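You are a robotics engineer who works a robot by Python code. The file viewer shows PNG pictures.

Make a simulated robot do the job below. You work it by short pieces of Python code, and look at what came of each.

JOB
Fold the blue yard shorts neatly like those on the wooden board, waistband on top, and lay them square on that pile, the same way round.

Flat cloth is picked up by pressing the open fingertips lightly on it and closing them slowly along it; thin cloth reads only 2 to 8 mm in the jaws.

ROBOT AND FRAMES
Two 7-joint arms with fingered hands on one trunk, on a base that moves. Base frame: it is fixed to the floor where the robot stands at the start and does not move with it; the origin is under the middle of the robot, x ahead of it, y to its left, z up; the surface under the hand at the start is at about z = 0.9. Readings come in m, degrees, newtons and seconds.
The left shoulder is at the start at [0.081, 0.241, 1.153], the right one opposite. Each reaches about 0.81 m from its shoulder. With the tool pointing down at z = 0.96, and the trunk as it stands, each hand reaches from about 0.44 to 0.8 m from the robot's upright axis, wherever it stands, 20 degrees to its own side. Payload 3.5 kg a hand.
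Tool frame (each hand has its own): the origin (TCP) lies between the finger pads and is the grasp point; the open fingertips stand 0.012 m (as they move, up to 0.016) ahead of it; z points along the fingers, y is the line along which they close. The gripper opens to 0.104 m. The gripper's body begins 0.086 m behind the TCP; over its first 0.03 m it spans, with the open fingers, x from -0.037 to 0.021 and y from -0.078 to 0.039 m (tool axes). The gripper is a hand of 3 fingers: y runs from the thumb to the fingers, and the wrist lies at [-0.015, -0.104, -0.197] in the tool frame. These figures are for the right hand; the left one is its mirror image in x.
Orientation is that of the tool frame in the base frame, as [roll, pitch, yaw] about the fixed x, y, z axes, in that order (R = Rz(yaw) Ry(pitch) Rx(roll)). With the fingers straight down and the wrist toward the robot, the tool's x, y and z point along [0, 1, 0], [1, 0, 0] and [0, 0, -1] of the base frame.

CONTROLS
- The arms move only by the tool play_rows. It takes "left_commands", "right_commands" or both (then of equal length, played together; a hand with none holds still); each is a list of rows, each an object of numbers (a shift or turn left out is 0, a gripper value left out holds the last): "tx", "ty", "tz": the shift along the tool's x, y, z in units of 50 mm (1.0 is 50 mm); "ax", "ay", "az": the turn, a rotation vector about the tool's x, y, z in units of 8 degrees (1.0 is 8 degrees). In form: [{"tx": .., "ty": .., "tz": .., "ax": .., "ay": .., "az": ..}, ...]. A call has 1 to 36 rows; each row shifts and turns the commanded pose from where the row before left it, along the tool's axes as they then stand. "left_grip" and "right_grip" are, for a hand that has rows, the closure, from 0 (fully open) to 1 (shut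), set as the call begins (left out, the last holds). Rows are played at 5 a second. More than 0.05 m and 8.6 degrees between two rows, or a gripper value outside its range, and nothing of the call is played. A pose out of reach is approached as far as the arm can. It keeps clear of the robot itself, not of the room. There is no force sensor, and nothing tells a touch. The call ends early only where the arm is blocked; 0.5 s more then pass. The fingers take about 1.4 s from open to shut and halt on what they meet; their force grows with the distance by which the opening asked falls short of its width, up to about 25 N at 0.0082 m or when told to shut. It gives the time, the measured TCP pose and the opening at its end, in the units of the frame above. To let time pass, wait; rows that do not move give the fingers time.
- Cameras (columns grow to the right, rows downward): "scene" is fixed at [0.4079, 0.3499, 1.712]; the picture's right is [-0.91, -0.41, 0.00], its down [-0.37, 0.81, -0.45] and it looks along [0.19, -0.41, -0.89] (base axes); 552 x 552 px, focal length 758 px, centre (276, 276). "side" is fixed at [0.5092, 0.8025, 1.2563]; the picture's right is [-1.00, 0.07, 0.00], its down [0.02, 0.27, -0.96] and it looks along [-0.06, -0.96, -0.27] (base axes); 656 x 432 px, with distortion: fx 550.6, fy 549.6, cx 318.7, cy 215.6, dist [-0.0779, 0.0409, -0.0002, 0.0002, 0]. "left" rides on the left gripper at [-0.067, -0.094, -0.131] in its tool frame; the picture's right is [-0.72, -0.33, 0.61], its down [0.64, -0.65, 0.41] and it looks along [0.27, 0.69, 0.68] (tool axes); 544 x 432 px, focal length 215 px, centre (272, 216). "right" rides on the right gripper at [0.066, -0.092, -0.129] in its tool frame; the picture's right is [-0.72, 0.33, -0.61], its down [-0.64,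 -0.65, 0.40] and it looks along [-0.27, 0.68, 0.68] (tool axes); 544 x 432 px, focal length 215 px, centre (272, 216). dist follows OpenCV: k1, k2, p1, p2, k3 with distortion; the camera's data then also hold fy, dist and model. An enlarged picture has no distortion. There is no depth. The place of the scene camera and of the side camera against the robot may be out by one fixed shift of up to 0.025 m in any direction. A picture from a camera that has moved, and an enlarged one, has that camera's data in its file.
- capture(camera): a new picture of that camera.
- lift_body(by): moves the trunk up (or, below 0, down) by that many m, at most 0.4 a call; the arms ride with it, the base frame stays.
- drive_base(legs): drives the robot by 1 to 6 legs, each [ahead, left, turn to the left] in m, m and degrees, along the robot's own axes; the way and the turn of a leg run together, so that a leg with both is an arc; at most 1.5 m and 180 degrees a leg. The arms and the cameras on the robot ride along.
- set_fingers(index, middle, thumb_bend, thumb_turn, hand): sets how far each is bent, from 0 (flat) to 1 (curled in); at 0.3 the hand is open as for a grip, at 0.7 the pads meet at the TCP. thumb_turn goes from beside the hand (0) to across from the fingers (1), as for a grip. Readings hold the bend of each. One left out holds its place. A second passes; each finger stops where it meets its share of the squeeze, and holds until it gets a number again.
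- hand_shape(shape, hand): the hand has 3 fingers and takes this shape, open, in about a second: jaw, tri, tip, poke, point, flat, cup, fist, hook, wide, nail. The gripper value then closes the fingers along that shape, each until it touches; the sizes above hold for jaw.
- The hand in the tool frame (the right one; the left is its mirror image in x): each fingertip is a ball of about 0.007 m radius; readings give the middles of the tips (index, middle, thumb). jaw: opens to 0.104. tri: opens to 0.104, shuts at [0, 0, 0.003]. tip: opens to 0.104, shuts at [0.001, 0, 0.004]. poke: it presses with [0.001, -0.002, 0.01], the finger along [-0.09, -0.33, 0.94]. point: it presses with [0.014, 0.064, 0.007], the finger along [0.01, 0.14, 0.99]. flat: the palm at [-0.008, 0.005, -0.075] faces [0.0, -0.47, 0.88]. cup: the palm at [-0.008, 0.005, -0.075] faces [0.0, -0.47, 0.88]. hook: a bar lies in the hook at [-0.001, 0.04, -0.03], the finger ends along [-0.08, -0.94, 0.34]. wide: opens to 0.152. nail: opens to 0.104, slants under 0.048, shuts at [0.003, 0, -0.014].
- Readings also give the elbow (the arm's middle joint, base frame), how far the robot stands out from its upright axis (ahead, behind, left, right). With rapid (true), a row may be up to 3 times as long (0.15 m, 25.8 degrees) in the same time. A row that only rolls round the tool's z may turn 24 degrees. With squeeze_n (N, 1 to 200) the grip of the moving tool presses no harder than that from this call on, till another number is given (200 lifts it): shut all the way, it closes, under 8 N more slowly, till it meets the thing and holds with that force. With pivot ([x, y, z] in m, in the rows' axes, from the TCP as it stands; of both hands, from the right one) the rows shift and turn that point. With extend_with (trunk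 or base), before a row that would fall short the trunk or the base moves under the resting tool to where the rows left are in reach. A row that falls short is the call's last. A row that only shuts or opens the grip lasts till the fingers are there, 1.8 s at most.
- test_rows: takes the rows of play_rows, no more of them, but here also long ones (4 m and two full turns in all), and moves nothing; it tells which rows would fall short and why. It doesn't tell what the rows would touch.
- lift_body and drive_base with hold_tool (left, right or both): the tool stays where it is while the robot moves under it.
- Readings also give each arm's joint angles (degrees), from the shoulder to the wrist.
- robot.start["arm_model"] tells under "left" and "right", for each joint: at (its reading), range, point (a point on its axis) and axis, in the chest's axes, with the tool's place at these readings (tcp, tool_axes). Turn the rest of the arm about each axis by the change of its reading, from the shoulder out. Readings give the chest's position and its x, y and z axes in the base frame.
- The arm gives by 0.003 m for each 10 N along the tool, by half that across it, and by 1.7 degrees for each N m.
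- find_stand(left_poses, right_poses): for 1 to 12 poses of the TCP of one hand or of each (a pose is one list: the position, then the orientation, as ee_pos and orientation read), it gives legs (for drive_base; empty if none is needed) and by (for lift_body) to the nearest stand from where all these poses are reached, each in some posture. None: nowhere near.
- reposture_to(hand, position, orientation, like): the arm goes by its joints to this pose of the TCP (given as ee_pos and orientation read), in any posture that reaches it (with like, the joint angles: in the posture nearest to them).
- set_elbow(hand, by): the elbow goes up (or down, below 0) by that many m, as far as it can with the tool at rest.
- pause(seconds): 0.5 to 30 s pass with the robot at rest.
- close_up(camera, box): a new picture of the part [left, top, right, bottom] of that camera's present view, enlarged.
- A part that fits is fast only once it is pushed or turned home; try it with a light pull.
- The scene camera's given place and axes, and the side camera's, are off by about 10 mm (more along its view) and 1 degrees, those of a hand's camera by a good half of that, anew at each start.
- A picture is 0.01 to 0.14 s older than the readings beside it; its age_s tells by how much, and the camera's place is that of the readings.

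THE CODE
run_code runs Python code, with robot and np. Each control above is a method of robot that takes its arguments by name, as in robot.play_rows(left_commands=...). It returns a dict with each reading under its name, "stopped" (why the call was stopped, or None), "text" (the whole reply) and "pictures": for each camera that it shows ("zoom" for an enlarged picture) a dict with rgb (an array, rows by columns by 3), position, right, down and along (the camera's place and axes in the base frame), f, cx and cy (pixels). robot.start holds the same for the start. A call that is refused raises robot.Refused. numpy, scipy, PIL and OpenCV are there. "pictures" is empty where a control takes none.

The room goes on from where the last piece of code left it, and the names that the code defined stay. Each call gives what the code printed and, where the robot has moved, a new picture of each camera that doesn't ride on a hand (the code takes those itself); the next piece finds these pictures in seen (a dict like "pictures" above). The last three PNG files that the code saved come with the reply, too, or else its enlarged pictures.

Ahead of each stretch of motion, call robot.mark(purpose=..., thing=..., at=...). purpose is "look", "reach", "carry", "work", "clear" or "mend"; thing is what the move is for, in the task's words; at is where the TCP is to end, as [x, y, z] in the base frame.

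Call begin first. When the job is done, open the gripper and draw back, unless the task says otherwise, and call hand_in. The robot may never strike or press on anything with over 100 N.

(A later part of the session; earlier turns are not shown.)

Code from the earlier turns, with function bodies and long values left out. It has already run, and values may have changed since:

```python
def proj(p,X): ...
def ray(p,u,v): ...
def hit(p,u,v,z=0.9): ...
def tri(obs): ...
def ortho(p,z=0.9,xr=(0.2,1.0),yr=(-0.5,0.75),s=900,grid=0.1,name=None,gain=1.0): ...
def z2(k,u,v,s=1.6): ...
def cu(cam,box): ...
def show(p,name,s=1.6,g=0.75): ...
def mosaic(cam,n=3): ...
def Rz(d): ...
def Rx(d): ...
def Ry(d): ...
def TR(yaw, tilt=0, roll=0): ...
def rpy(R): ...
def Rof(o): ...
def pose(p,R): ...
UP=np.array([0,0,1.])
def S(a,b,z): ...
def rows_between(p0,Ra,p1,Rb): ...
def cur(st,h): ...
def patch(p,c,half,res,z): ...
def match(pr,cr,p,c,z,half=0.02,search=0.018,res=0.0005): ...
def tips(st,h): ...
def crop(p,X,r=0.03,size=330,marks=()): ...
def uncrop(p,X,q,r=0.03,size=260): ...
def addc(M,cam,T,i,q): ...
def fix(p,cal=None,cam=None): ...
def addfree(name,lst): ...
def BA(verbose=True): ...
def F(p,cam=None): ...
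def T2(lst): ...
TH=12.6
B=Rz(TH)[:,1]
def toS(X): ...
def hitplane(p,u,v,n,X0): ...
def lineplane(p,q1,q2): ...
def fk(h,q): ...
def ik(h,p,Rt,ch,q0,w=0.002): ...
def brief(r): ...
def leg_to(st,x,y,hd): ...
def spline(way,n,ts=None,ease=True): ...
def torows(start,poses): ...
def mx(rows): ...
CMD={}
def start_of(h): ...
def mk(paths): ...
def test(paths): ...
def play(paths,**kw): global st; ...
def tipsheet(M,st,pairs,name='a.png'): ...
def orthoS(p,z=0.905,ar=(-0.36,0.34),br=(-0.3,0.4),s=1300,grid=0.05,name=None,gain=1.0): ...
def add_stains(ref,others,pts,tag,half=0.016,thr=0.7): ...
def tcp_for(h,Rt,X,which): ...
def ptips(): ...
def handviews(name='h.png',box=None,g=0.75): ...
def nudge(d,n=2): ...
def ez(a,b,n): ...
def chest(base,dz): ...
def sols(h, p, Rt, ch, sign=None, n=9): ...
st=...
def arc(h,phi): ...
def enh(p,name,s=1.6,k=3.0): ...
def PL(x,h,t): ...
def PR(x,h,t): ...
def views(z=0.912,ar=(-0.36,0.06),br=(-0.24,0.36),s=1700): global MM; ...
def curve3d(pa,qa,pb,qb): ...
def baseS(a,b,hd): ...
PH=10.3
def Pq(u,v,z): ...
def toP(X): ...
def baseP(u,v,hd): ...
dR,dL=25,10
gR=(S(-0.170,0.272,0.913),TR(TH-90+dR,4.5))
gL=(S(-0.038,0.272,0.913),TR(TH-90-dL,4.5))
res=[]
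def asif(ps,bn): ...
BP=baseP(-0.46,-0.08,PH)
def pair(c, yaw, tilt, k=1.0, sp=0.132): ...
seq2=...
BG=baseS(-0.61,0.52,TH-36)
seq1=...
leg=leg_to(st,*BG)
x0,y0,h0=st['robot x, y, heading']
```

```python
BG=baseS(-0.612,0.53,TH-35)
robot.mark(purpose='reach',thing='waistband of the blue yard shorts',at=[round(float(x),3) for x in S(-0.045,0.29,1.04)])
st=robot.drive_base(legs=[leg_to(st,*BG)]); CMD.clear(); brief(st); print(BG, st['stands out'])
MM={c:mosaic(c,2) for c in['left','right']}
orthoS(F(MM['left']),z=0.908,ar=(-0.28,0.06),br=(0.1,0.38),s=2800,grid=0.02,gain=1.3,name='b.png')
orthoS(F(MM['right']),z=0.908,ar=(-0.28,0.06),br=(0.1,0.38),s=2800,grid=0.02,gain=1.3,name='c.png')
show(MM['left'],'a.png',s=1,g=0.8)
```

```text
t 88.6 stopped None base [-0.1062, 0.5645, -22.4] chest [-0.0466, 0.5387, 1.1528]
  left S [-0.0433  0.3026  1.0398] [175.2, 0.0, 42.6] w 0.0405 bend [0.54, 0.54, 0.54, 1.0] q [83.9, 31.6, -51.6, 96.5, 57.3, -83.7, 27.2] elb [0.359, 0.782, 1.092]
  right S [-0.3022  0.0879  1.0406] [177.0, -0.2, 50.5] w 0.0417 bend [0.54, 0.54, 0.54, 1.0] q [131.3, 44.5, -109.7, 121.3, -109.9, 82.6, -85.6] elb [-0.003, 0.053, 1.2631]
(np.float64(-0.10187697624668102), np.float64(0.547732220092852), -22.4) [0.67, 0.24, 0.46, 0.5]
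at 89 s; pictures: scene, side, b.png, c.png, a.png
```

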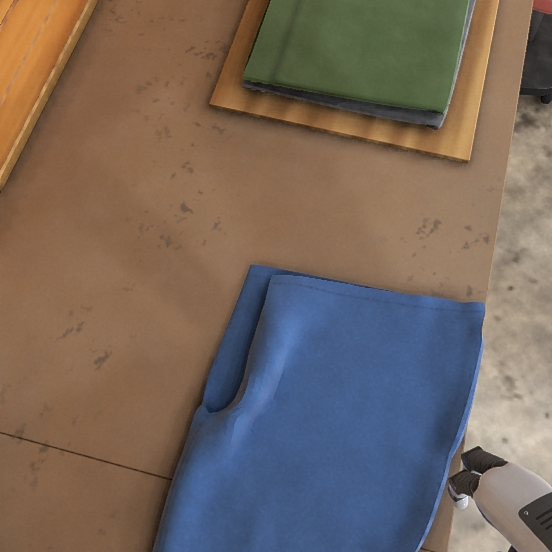

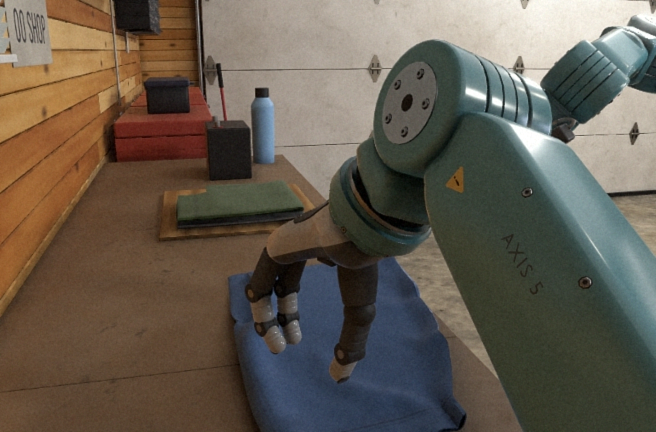

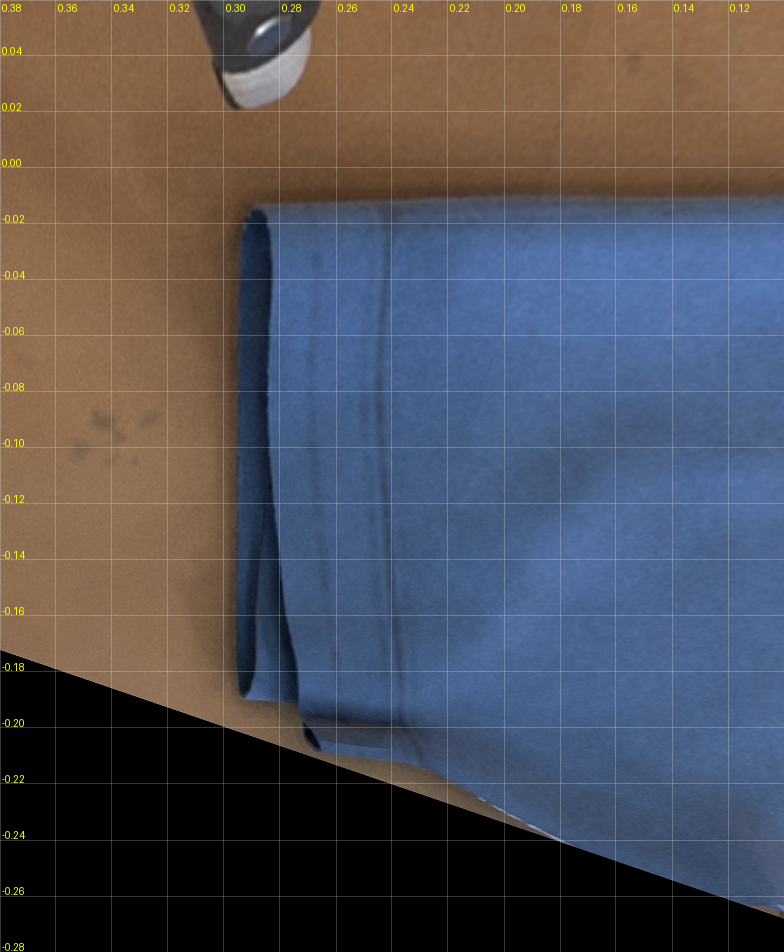

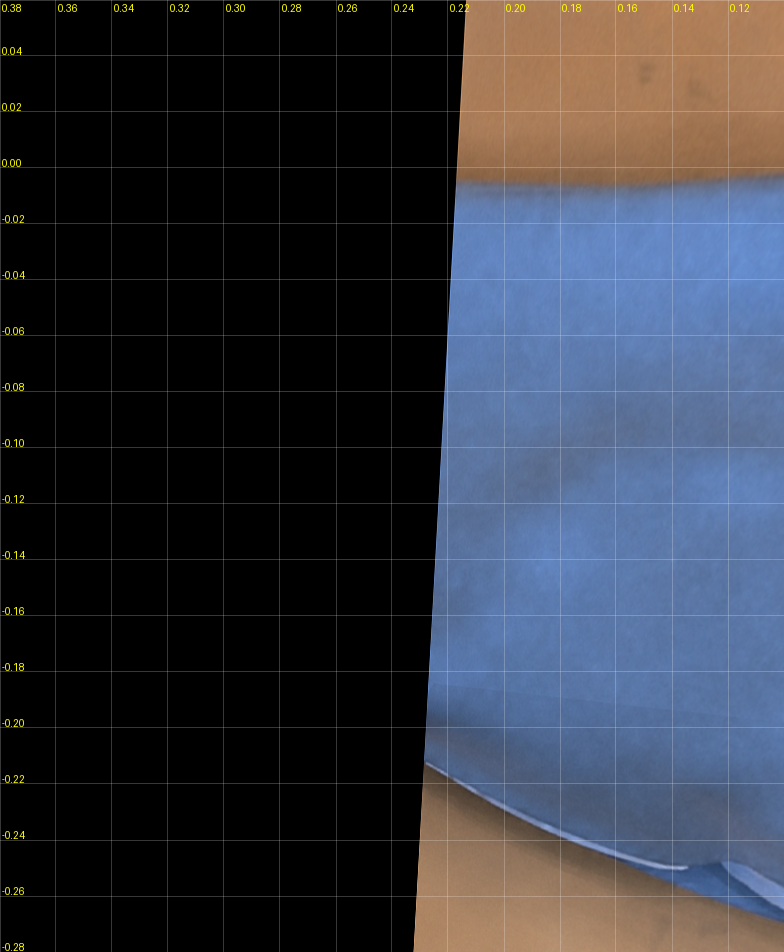

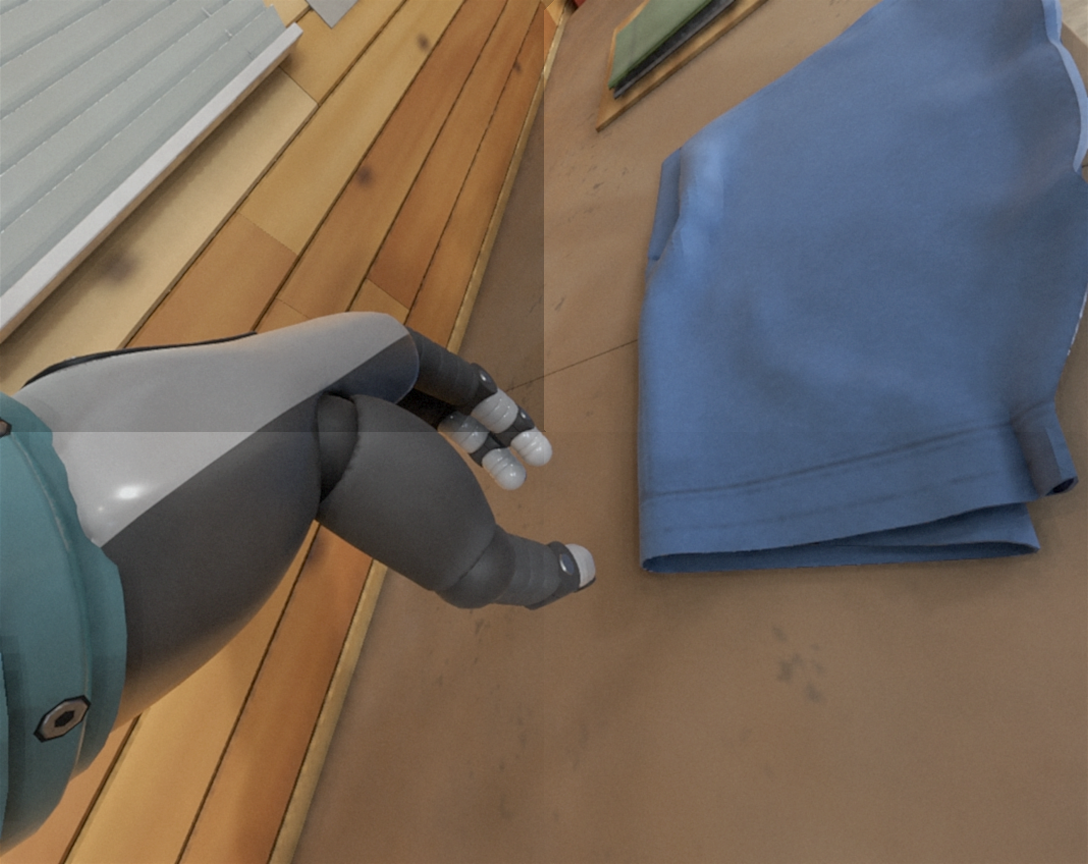

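```python
dR,dL=25,12
def tipsat(h,g):   # tip centres in the tool frame for closure g (jaw)
    y=0.0595-(0.0595-0.007)*g; s=1 if h=='right' else -1
    return np.array([[0.006*s,y,0.0038],[-0.0107*s,y,0.0043],[0,-y-0.0005,0.0034]])
GR={'left':0.55,'right':0.5}
RG={'left':TR(TH-90-dL,4.5),'right':TR(TH-90+dR,4.3)}
TT={'left':S(-0.024,0.305,0.9075),'right':S(-0.188,0.305,0.9075)}
G={h:(TT[h]-RG[h]@tipsat(h,GR[h])[2],RG[h]) for h in RG}
for h in G: print(h,toS(G[h][0]).round(4),[toS(G[h][0]+RG[h]@t).round(4).tolist() for t in tipsat(h,GR[h])])
paths={h:spline([cur(st,h),(G[h][0]+0.045*UP+(-0.004*B if h=='right' else 0),RG[h]),(G[h][0]+0.012*UP,RG[h]),G[h]],14,ts=[0,0.68,0.87,1]) for h in G}
test(paths)
```

```text
left [-0.0304  0.2749  0.9133] [[-0.0427, 0.246, 0.9119], [-0.0263, 0.2425, 0.9114], [-0.024, 0.305, 0.9075]]
right [-0.1739  0.2747  0.9134] [[-0.1543, 0.247, 0.9121], [-0.1694, 0.2399, 0.9116], [-0.188, 0.305, 0.9075]]
{'left_commands': (np.float64(0.0145), np.float64(5.5)), 'right_commands': (np.float64(0.0346), np.float64(1.7))}
every row is in reach
left fingertips at the last pose, as now bent (base frame): [[0.515, 0.397, 0.912], [0.532, 0.397, 0.912], [0.52, 0.454, 0.908]]
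right fingertips at the last pose, as now bent (base frame): [[0.403, 0.376, 0.911], [0.389, 0.366, 0.911], [0.363, 0.417, 0.908]]
at 89 s; pictures: scene, side
```

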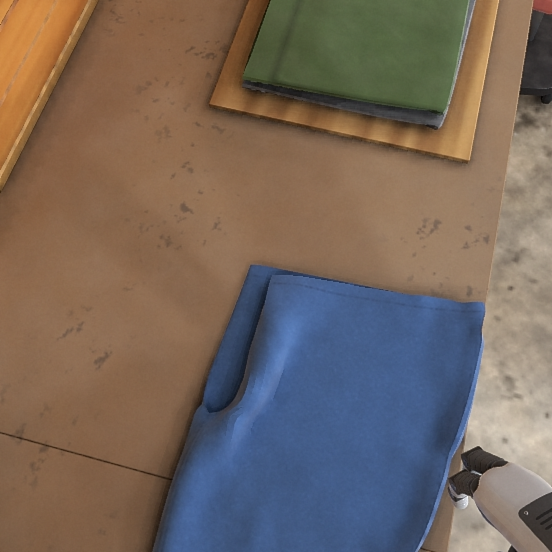

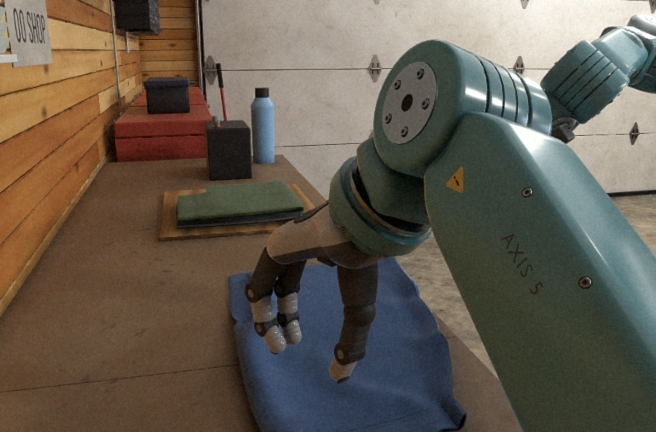

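```python
robot.mark(purpose='reach',thing='waistband corners of the blue yard shorts',at=[round(float(x),3) for x in G['left'][0]])
play(paths,left_grip=GR['left'],right_grip=GR['right'])
ptips(); handviews()
```

```text
left off (a,b,z mm) [-0.  -0.2  0.7] deg 0.1
right off (a,b,z mm) [0.3 0.5 1.2] deg 0.1
t 91.9 stopped None base [-0.106, 0.5648, -22.4] chest [-0.0473, 0.539, 1.1538]
  left S [-0.0304  0.2747  0.914 ] [175.4, 0.0, 0.6] w 0.0459 bend [0.52, 0.52, 0.52, 1.0] q [75.1, 23.6, -50.1, 65.6, 81.5, -71.3, -38.6] elb [0.347, 0.745, 1.047]
  right S [-0.1735  0.2752  0.9146] [175.7, -0.1, 37.6] w 0.0512 bend [0.5, 0.5, 0.51, 1.0] q [101.0, -2.5, -99.9, 89.3, -123.9, 102.1, -59.0] elb [0.173, 0.233, 1.151]
left [[-0.0423, 0.2466, 0.9125], [-0.0256, 0.2432, 0.9124], [-0.023, 0.3047, 0.9086]]
right [[-0.1543, 0.2477, 0.9132], [-0.1693, 0.2405, 0.9125], [-0.1881, 0.306, 0.9092]]
at 92 s; pictures: scene, side, h.png
```

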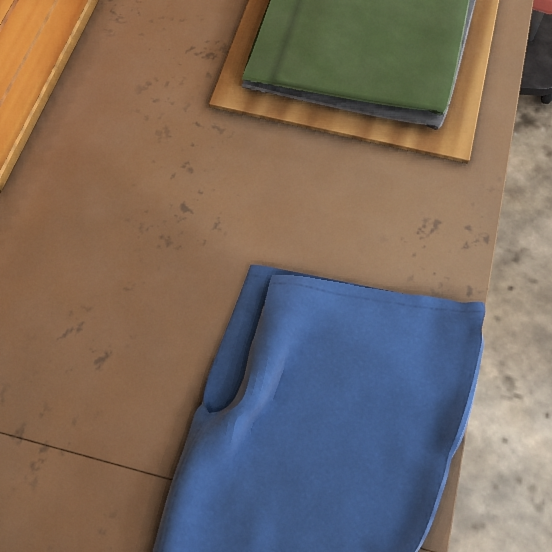

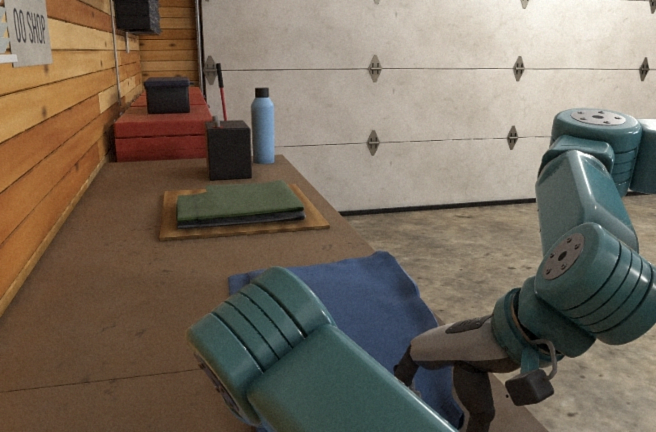

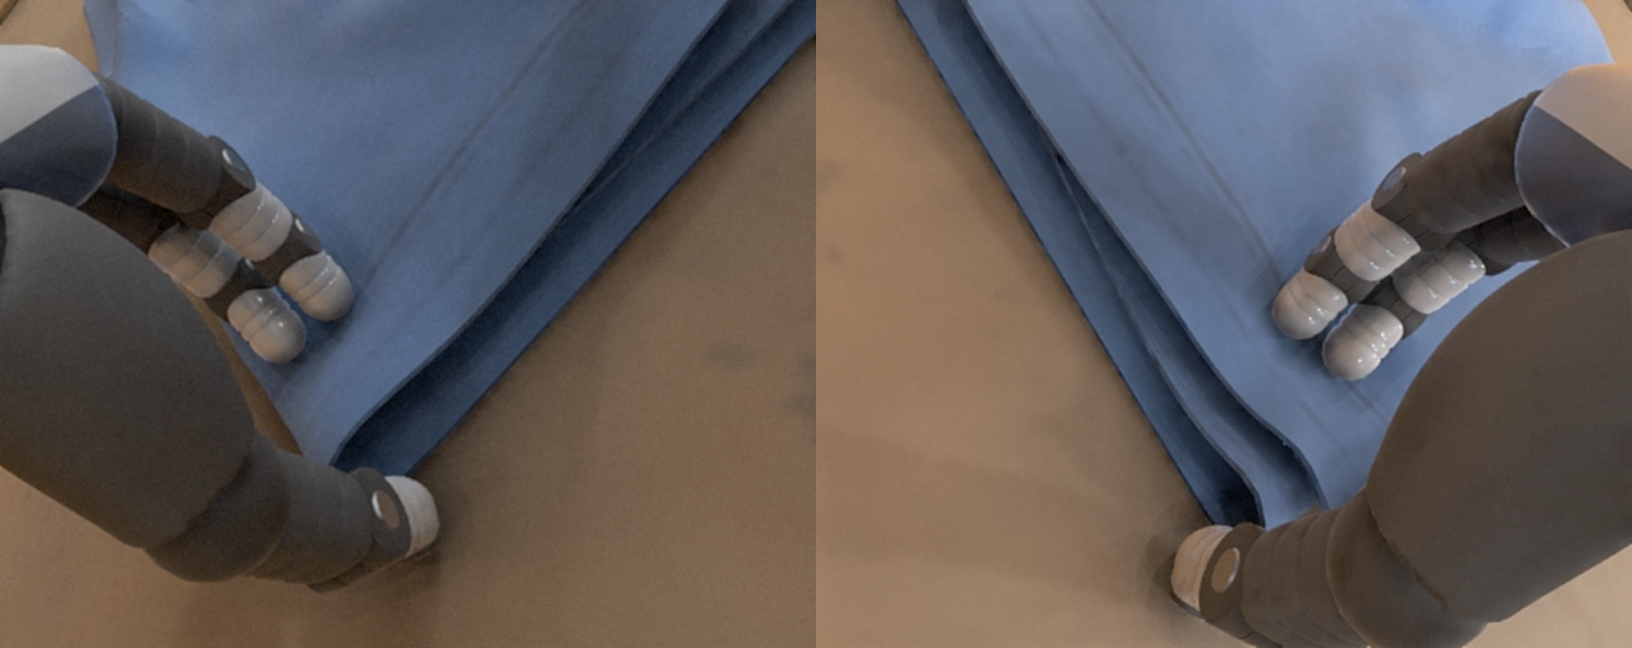

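```python
robot.mark(purpose='reach',thing='waistband corners of the blue yard shorts',at=[round(float(x),3) for x in S(-0.034,0.258,0.912)])
FM={h:G[h][0]+G[h][1]@tipsat(h,GR[h])[:2].mean(0) for h in G}
FM['left']=FM['left']-0.0018*UP; FM['right']=FM['right']-0.0012*UP
YW={'left':TH-90-dL,'right':TH-90+dR}
def pin(h,g,tl,dz=0): R=TR(YW[h],tl); return (FM[h]+dz*UP-R@tipsat(h,g)[:2].mean(0),R)
play({'left':[pin('left',0.55,3.6)],'right':[pin('right',0.5,3.9)]}); ptips()
play({'left':spline([CMD['left'],pin('left',0.75,5.5)],2,ease=False),'right':spline([CMD['right'],pin('right',0.73,6)],2,ease=False)},left_grip=0.75,right_grip=0.73)
ptips(); handviews()
```

```text
left off (a,b,z mm) [-0.2  0.   2. ] deg 0.28
right off (a,b,z mm) [0.2 0.4 1.9] deg 0.32
t 92.5 stopped None base [-0.106, 0.5648, -22.4] chest [-0.0466, 0.5388, 1.1517]
  left S [-0.0306  0.2749  0.914 ] [176.2, -0.2, 0.6] w 0.0461 bend [0.52, 0.52, 0.52, 1.0] q [75.7, 23.4, -50.5, 65.8, 81.0, -72.0, -37.8] elb [0.349, 0.744, 1.047]
  right S [-0.1737  0.2751  0.9144] [175.8, -0.1, 37.6] w 0.0519 bend [0.5, 0.5, 0.5, 1.0] q [100.2, -2.2, -98.5, 89.5, -125.0, 103.4, -59.8] elb [0.174, 0.231, 1.144]
left [[-0.0425, 0.2468, 0.9121], [-0.0258, 0.2434, 0.912], [-0.0231, 0.3049, 0.909]]
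right [[-0.1541, 0.2482, 0.9131], [-0.1694, 0.2404, 0.9122], [-0.1883, 0.3059, 0.9091]]
left off (a,b,z mm) [-0.7 -0.1  1.9] deg 0.14
right off (a,b,z mm) [ 0.  -0.5  1.3] deg 0.28
t 93.4 stopped None base [-0.106, 0.5648, -22.4] chest [-0.0467, 0.5386, 1.1517]
  left S [-0.0333  0.2646  0.9139] [174.6, 0.0, 0.5] w 0.0274 bend [0.61, 0.6, 0.59, 1.0] q [75.4, 22.3, -50.0, 64.6, 81.4, -70.7, -38.7] elb [0.348, 0.738, 1.045]
  right S [-0.1688  0.2634  0.9138] [173.8, 0.2, 37.6] w 0.0267 bend [0.69, 0.65, 0.86, 1.0] q [100.6, -2.0, -99.8, 88.7, -126.2, 102.8, -60.4] elb [0.173, 0.23, 1.146]
left [[-0.043, 0.2471, 0.9115], [-0.0274, 0.2428, 0.9126], [-0.0286, 0.2845, 0.9089]]
right [[-0.1592, 0.2532, 0.9144], [-0.1724, 0.2442, 0.9142], [-0.1691, 0.2679, 0.9157]]
at 94 s; pictures: scene, side, h.png
```

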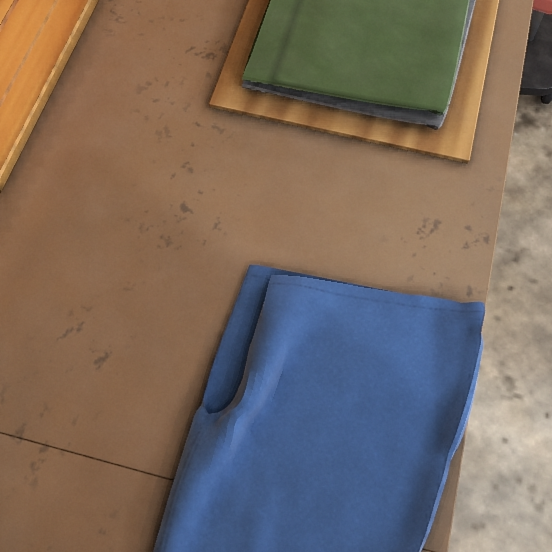

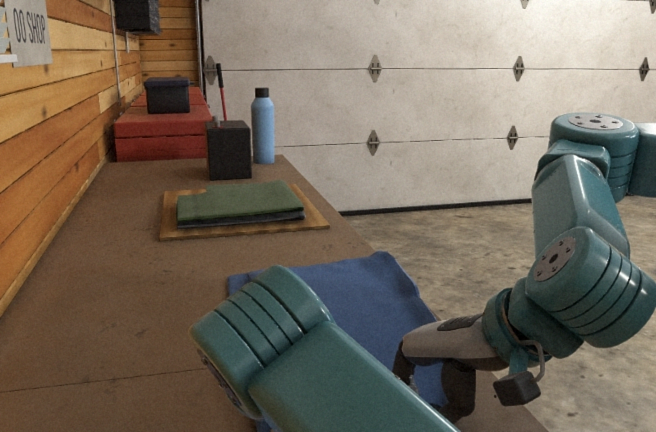

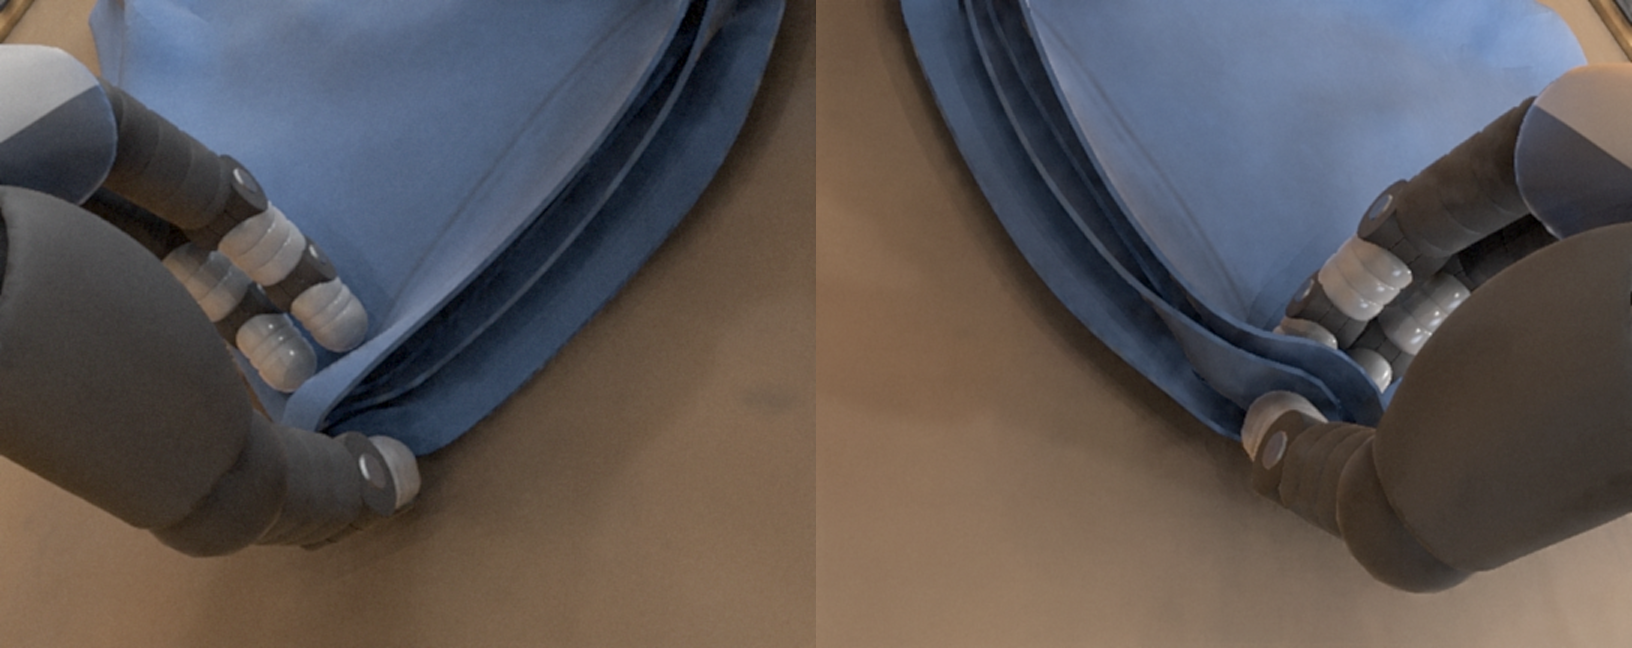

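```python
show(cu('right',[232,190,312,262]),'a.png',s=2,g=0.6)
show(cu('left',[232,190,312,262]),'b.png',s=2,g=0.6)
print(st['right_fingertips'],st['left_fingertips'])
```

```text
[[0.0044, 0.0133, 0.0008], [-0.0113, 0.0158, 0.0014], [0.0017, -0.004, -0.0024]] [[-0.0058, 0.0189, 0.0042], [0.0103, 0.0199, 0.0032], [0.0004, -0.0208, 0.0031]]
at 94 s; pictures: a.png, b.png
```

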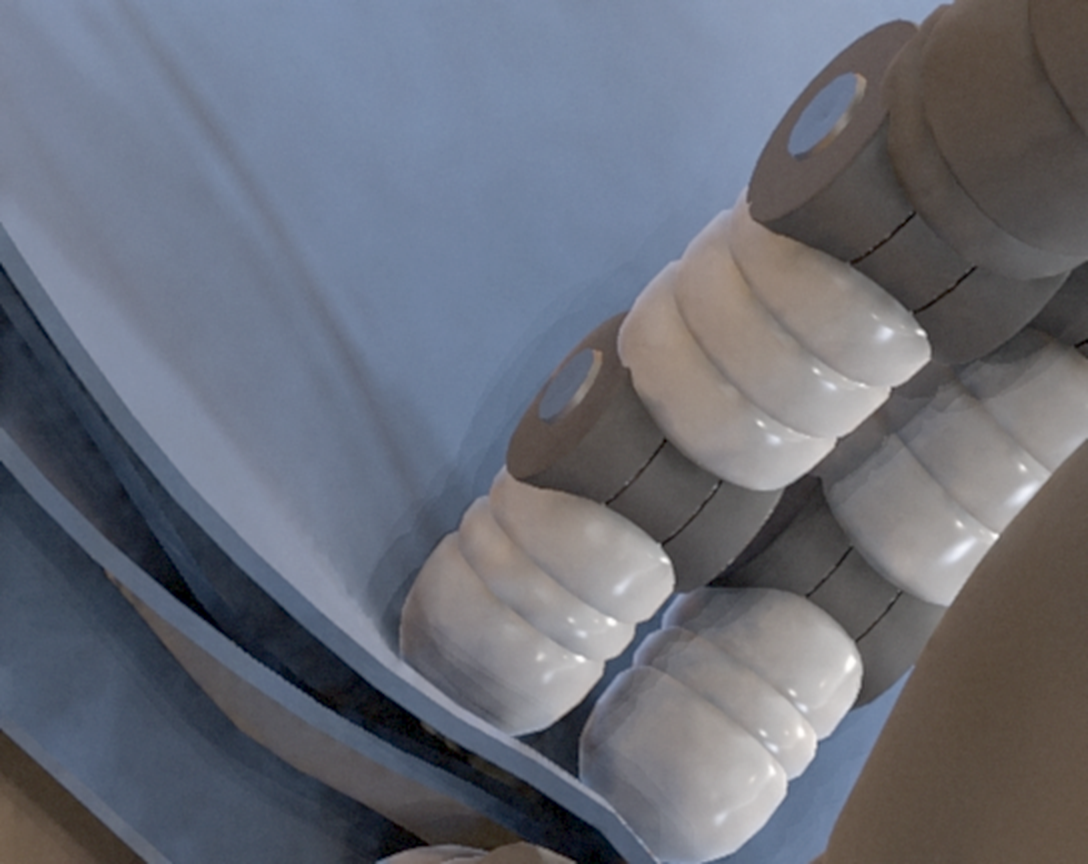

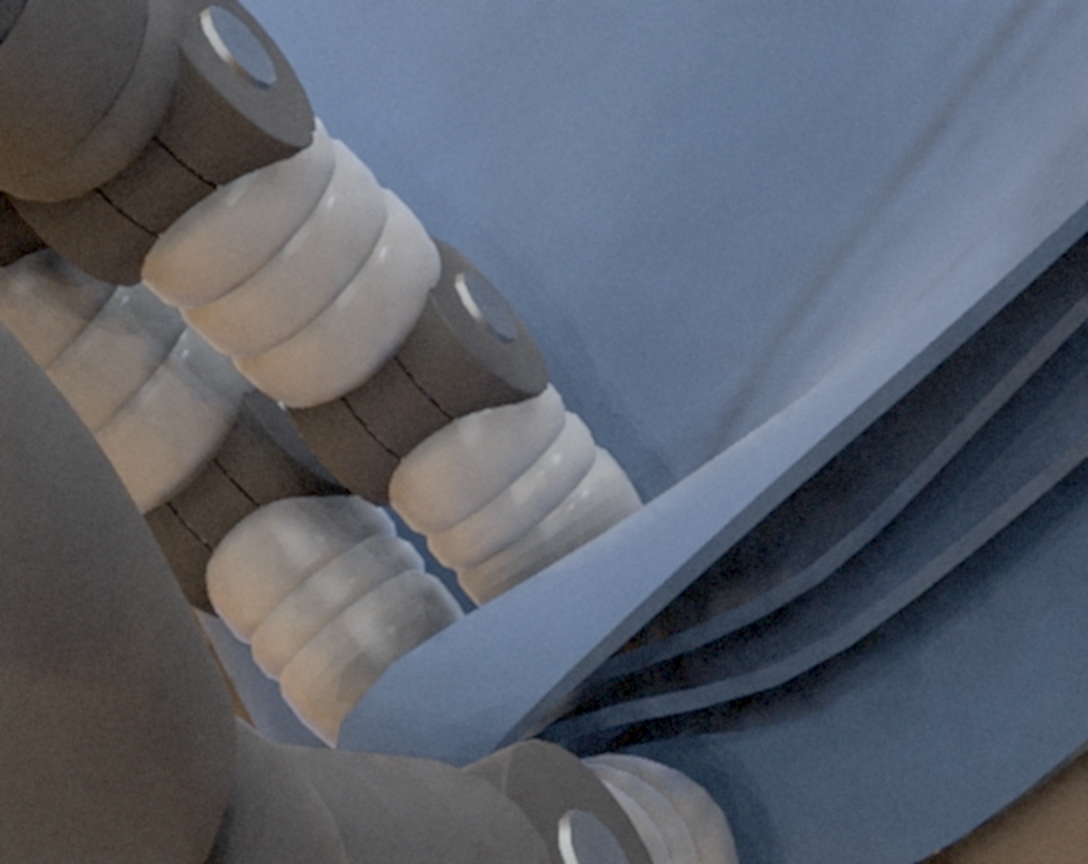

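```python
r=robot.capture(camera='right'); print(r['text'])
if 'left_ee_pos' in r: st=r; brief(st); ptips()
handviews()
show(cu('right',[222,210,312,282]),'a.png',s=2,g=0.6)
show(cu('left',[232,210,322,282]),'b.png',s=2,g=0.6)
```

```text
taken
at 94 s; pictures: h.png, a.png, b.png
```

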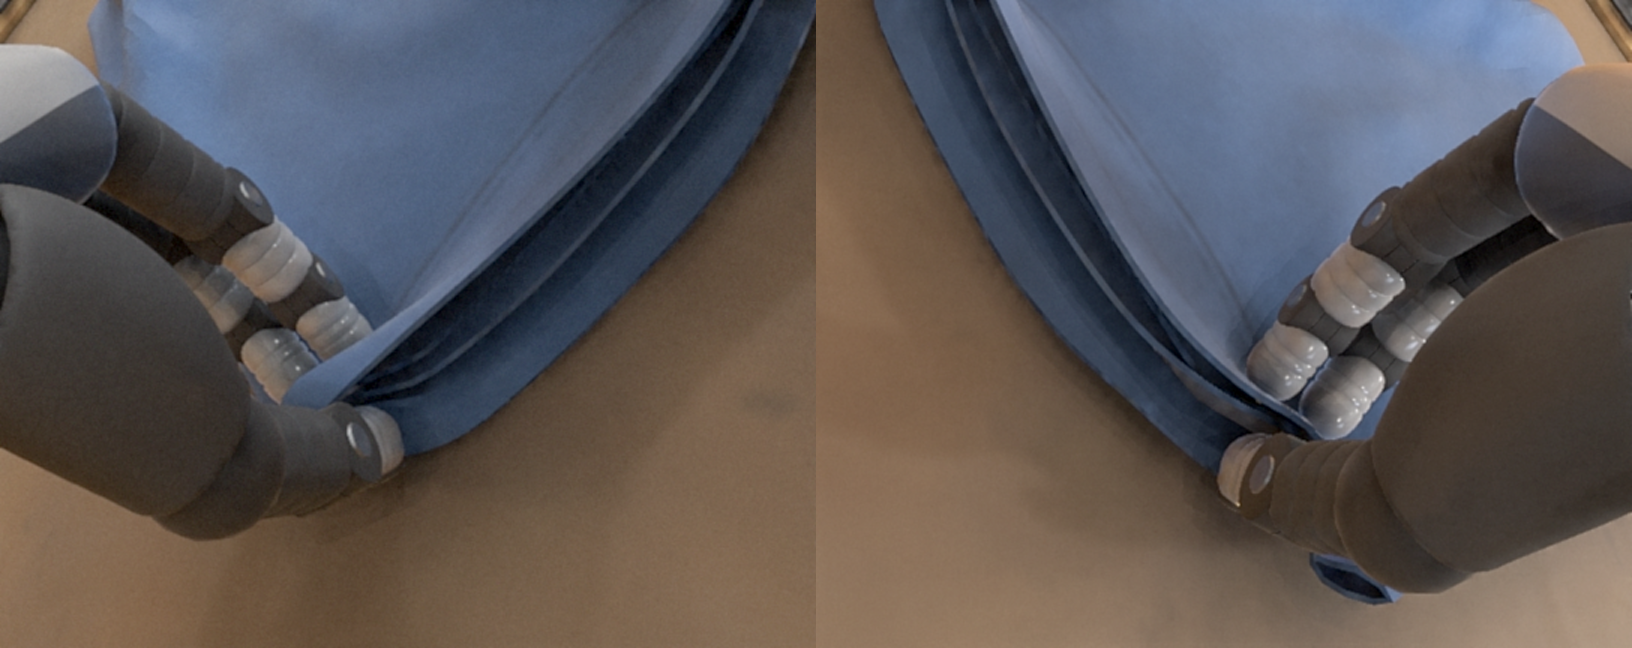

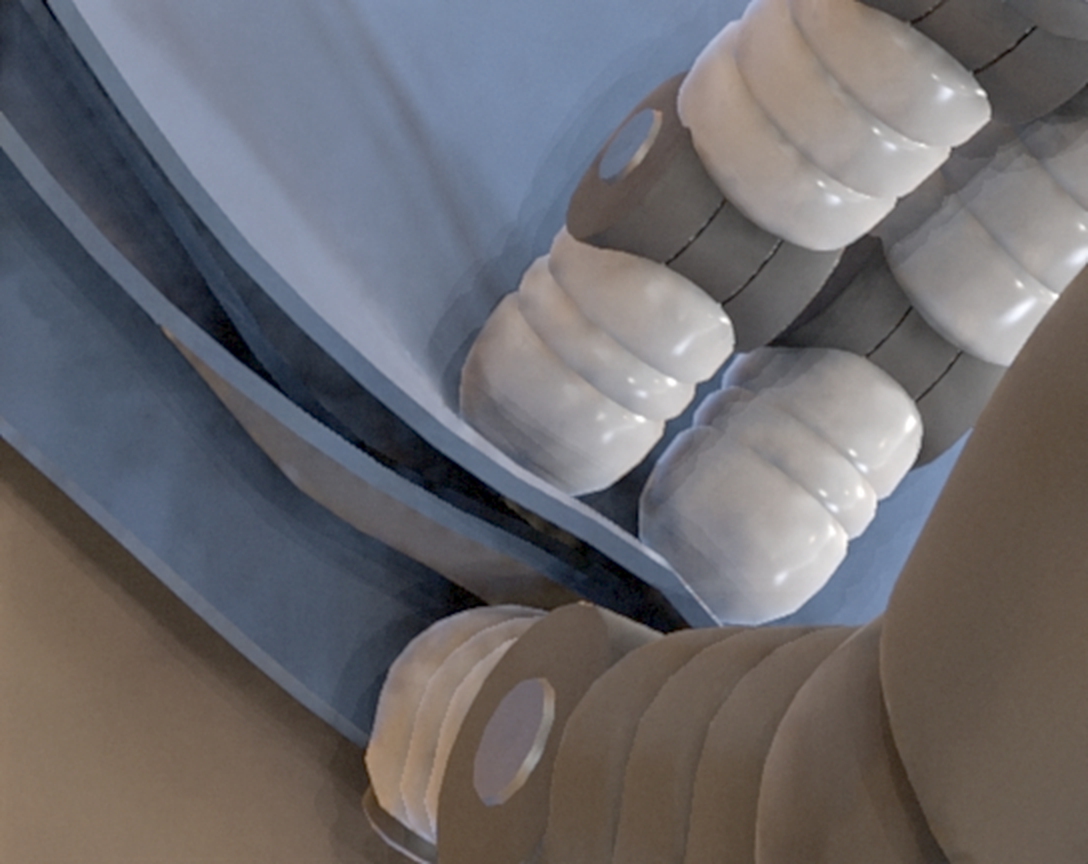

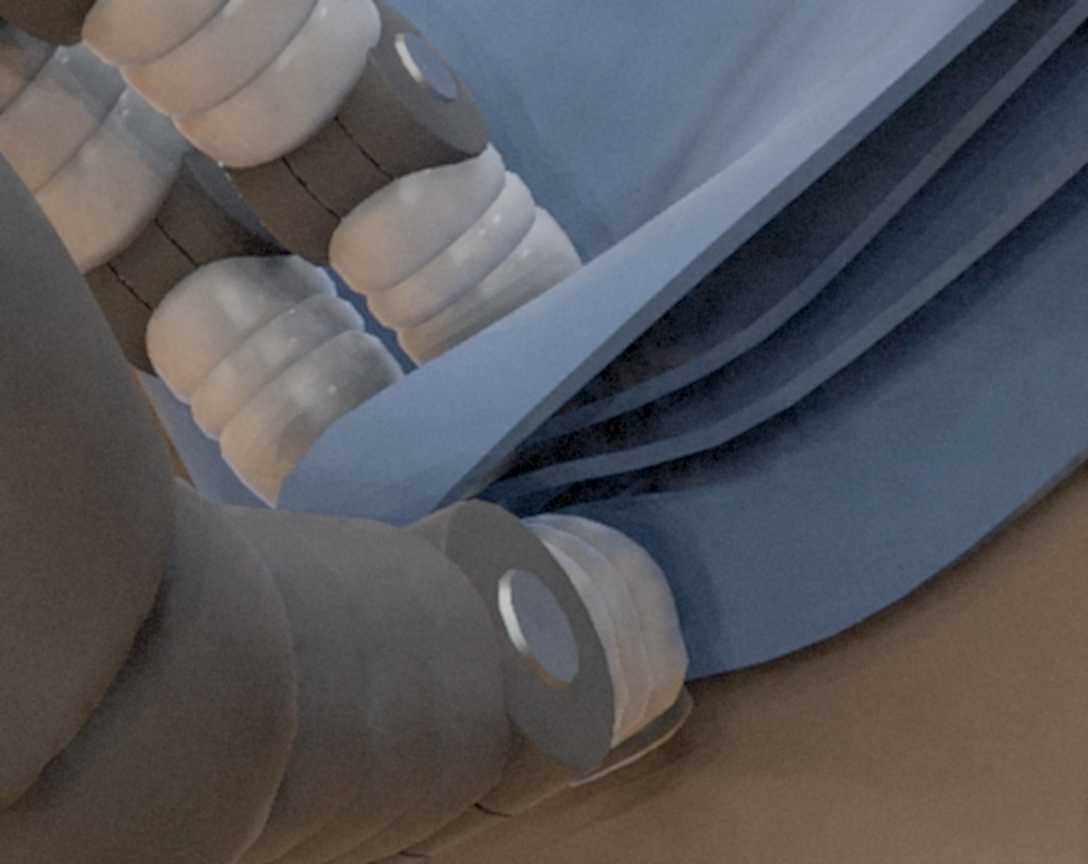

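```python
play({'left':spline([CMD['left'],pin('left',0.93,8,0.0003)],3,ease=False),'right':spline([CMD['right'],pin('right',0.93,8,0.0003)],3,ease=False)},left_grip=1,right_grip=1)
ptips(); handviews()
```

```text
left off (a,b,z mm) [-0.9  0.4  1.7] deg 0.32
right off (a,b,z mm) [-0.3  0.7  1.9] deg 0.14
t 95.4 stopped None base [-0.106, 0.5648, -22.4] chest [-0.047, 0.539, 1.1518]
  left S [-0.0354  0.256   0.9144] [172.0, -0.1, 0.3] w 0.0092 bend [0.7, 0.7, 0.66, 1.0] q [74.6, 21.6, -48.9, 64.1, 82.1, -69.0, -40.1] elb [0.346, 0.736, 1.041]
  right S [-0.1647  0.2552  0.9154] [171.9, -0.1, 37.6] w 0.0083 bend [0.7, 0.7, 0.68, 1.0] q [101.0, -1.8, -100.9, 88.5, -127.6, 102.4, -60.4] elb [0.173, 0.229, 1.148]
left [[-0.0386, 0.2483, 0.9136], [-0.0266, 0.2446, 0.9141], [-0.034, 0.2642, 0.9125]]
right [[-0.1557, 0.2499, 0.9137], [-0.1704, 0.2441, 0.9143], [-0.1654, 0.2606, 0.9137]]
at 95 s; pictures: scene, side, h.png
```

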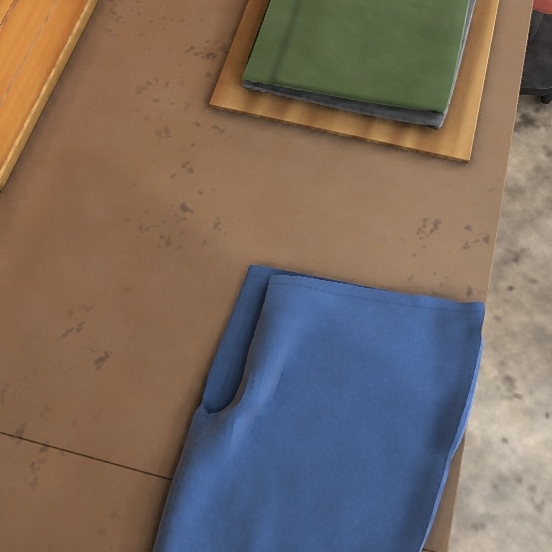

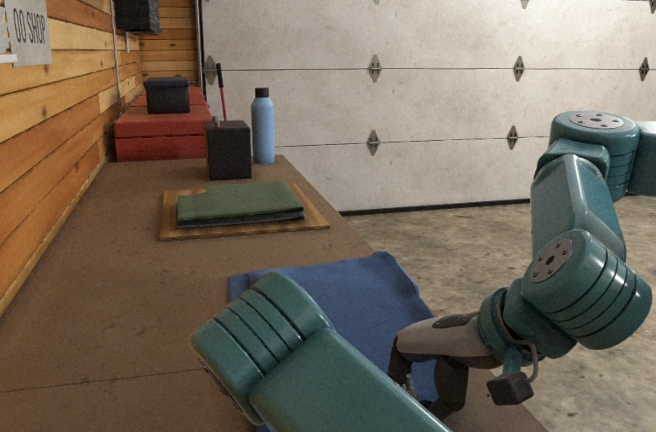

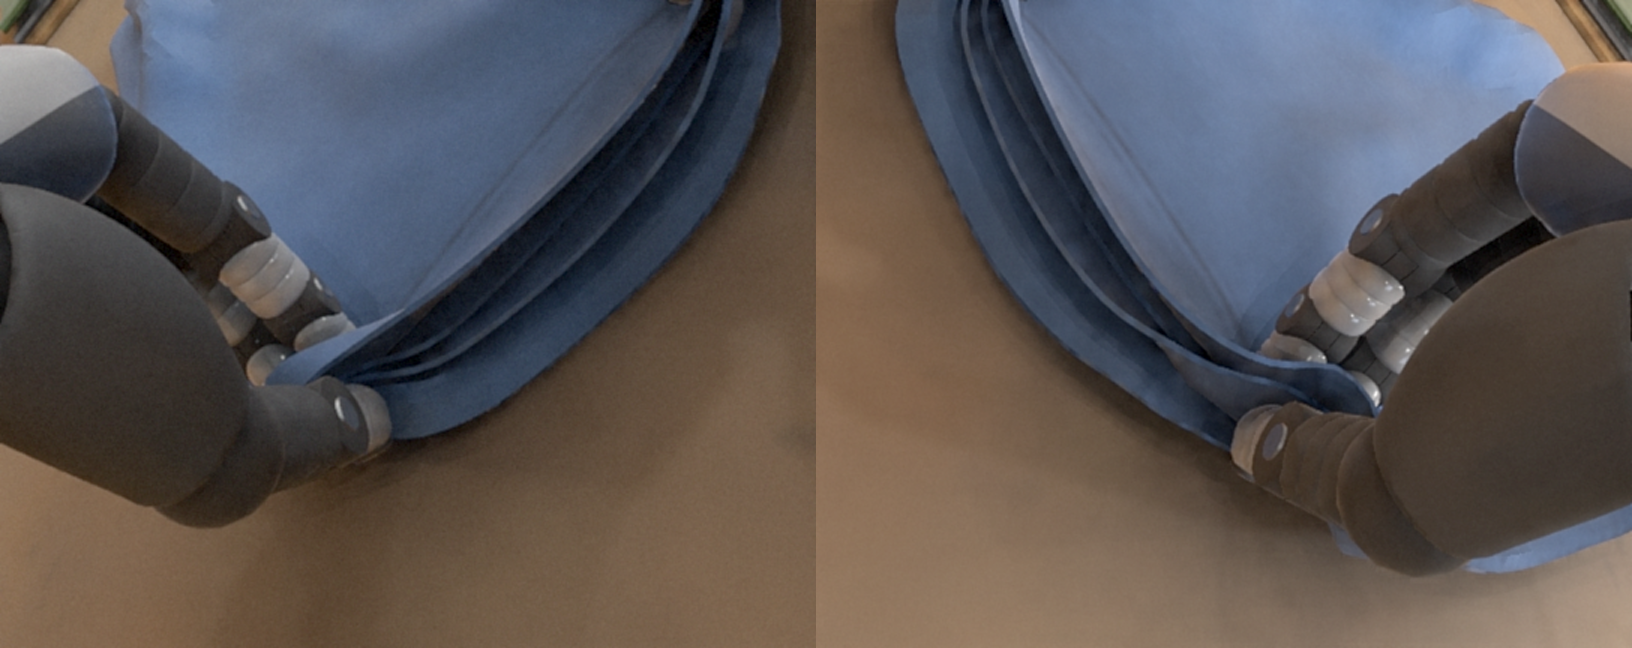

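```python
SP=0.129
robot.mark(purpose='work',thing='fold the blue yard shorts: lift the waistband',at=[round(float(x),3) for x in S(-0.035,0.205,1.04)])
w1=pair(S(-0.100,0.247,0.96),TH-90,9,0.2,SP); w2=pair(S(-0.100,0.205,1.04),TH-90,12,0.6,SP)
play({h:spline([CMD[h],w1[h],w2[h]],7,ts=[0,0.4,1]) for h in w1})
ptips(); handviews()
```

```text
left off (a,b,z mm) [-0.3 -0.3 -0.3] deg 0.17
right off (a,b,z mm) [ 0.2  0.1 -0.3] deg 0.29
t 97.9 stopped None base [-0.106, 0.5648, -22.4] chest [-0.0463, 0.5385, 1.1521]
  left S [-0.0358  0.2047  1.0397] [167.9, 6.9, 6.2] w 0.0024 bend [0.7, 0.7, 0.68, 1.0] q [90.0, 12.1, -45.5, 48.9, 84.3, -74.7, -31.1] elb [0.355, 0.68, 1.116]
  right S [-0.1643  0.2051  1.0397] [167.7, -14.9, 25.9] w 0.001 bend [0.69, 0.72, 0.7, 1.0] q [118.8, 6.0, -100.8, 95.9, -117.8, 102.8, -46.0] elb [0.146, 0.196, 1.241]
left [[-0.0439, 0.199, 1.0374], [-0.0273, 0.1944, 1.036], [-0.0357, 0.2111, 1.0362]]
right [[-0.1551, 0.1985, 1.0395], [-0.173, 0.1989, 1.0352], [-0.1616, 0.2117, 1.0375]]
at 98 s; pictures: scene, side, h.png
```

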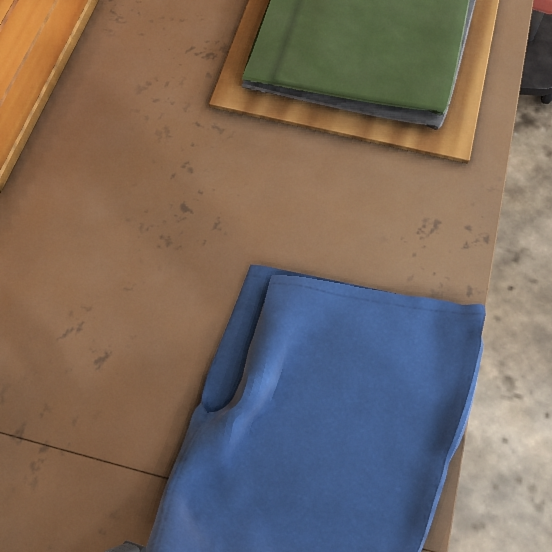

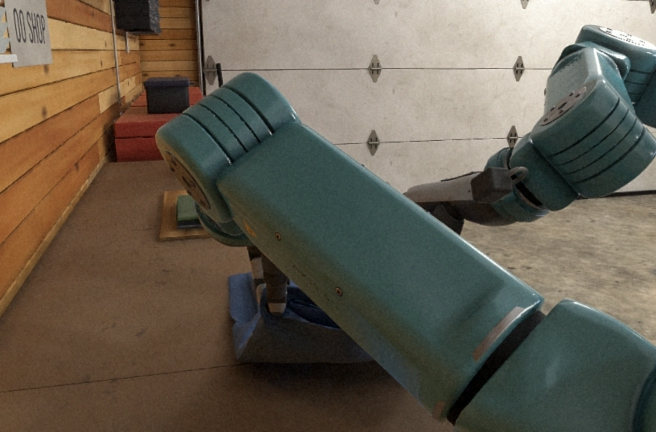

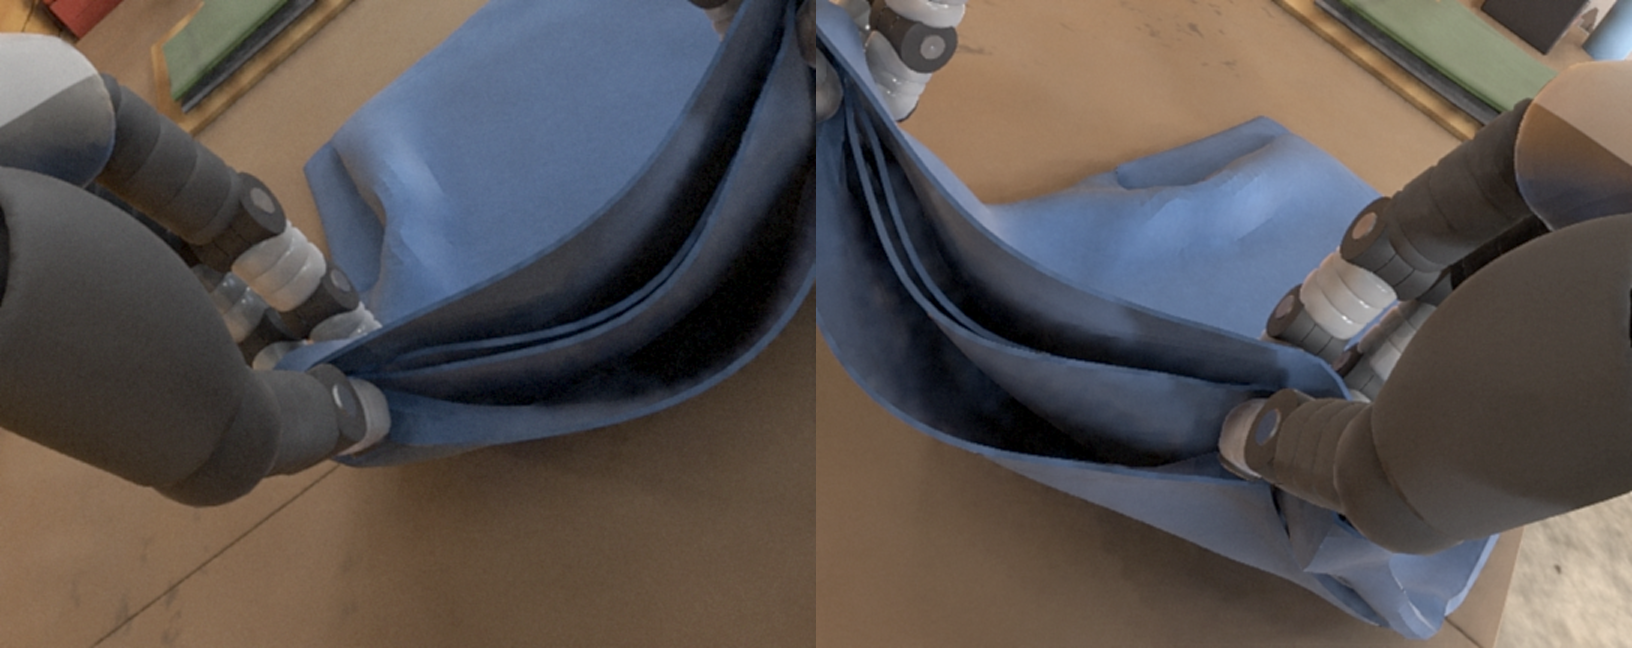

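```python
MM={c:mosaic(c,2) for c in['left','right']}
show(MM['left'],'a.png',s=1,g=0.7); show(MM['right'],'b.png',s=1,g=0.7)
show(cu('right',[230,210,380,340]),'c.png',s=2,g=0.6)
print(st['right_fingertips'],st['left_fingertips'])
```

```text
[[0.0071, 0.0079, 0.0039], [-0.0107, 0.0035, 0.0026], [0.0035, -0.0064, 0.0019]] [[-0.0071, 0.0058, 0.0045], [0.01, 0.0086, 0.0044], [-0.0002, -0.0069, 0.0022]]
at 98 s; pictures: a.png, b.png, c.png
```

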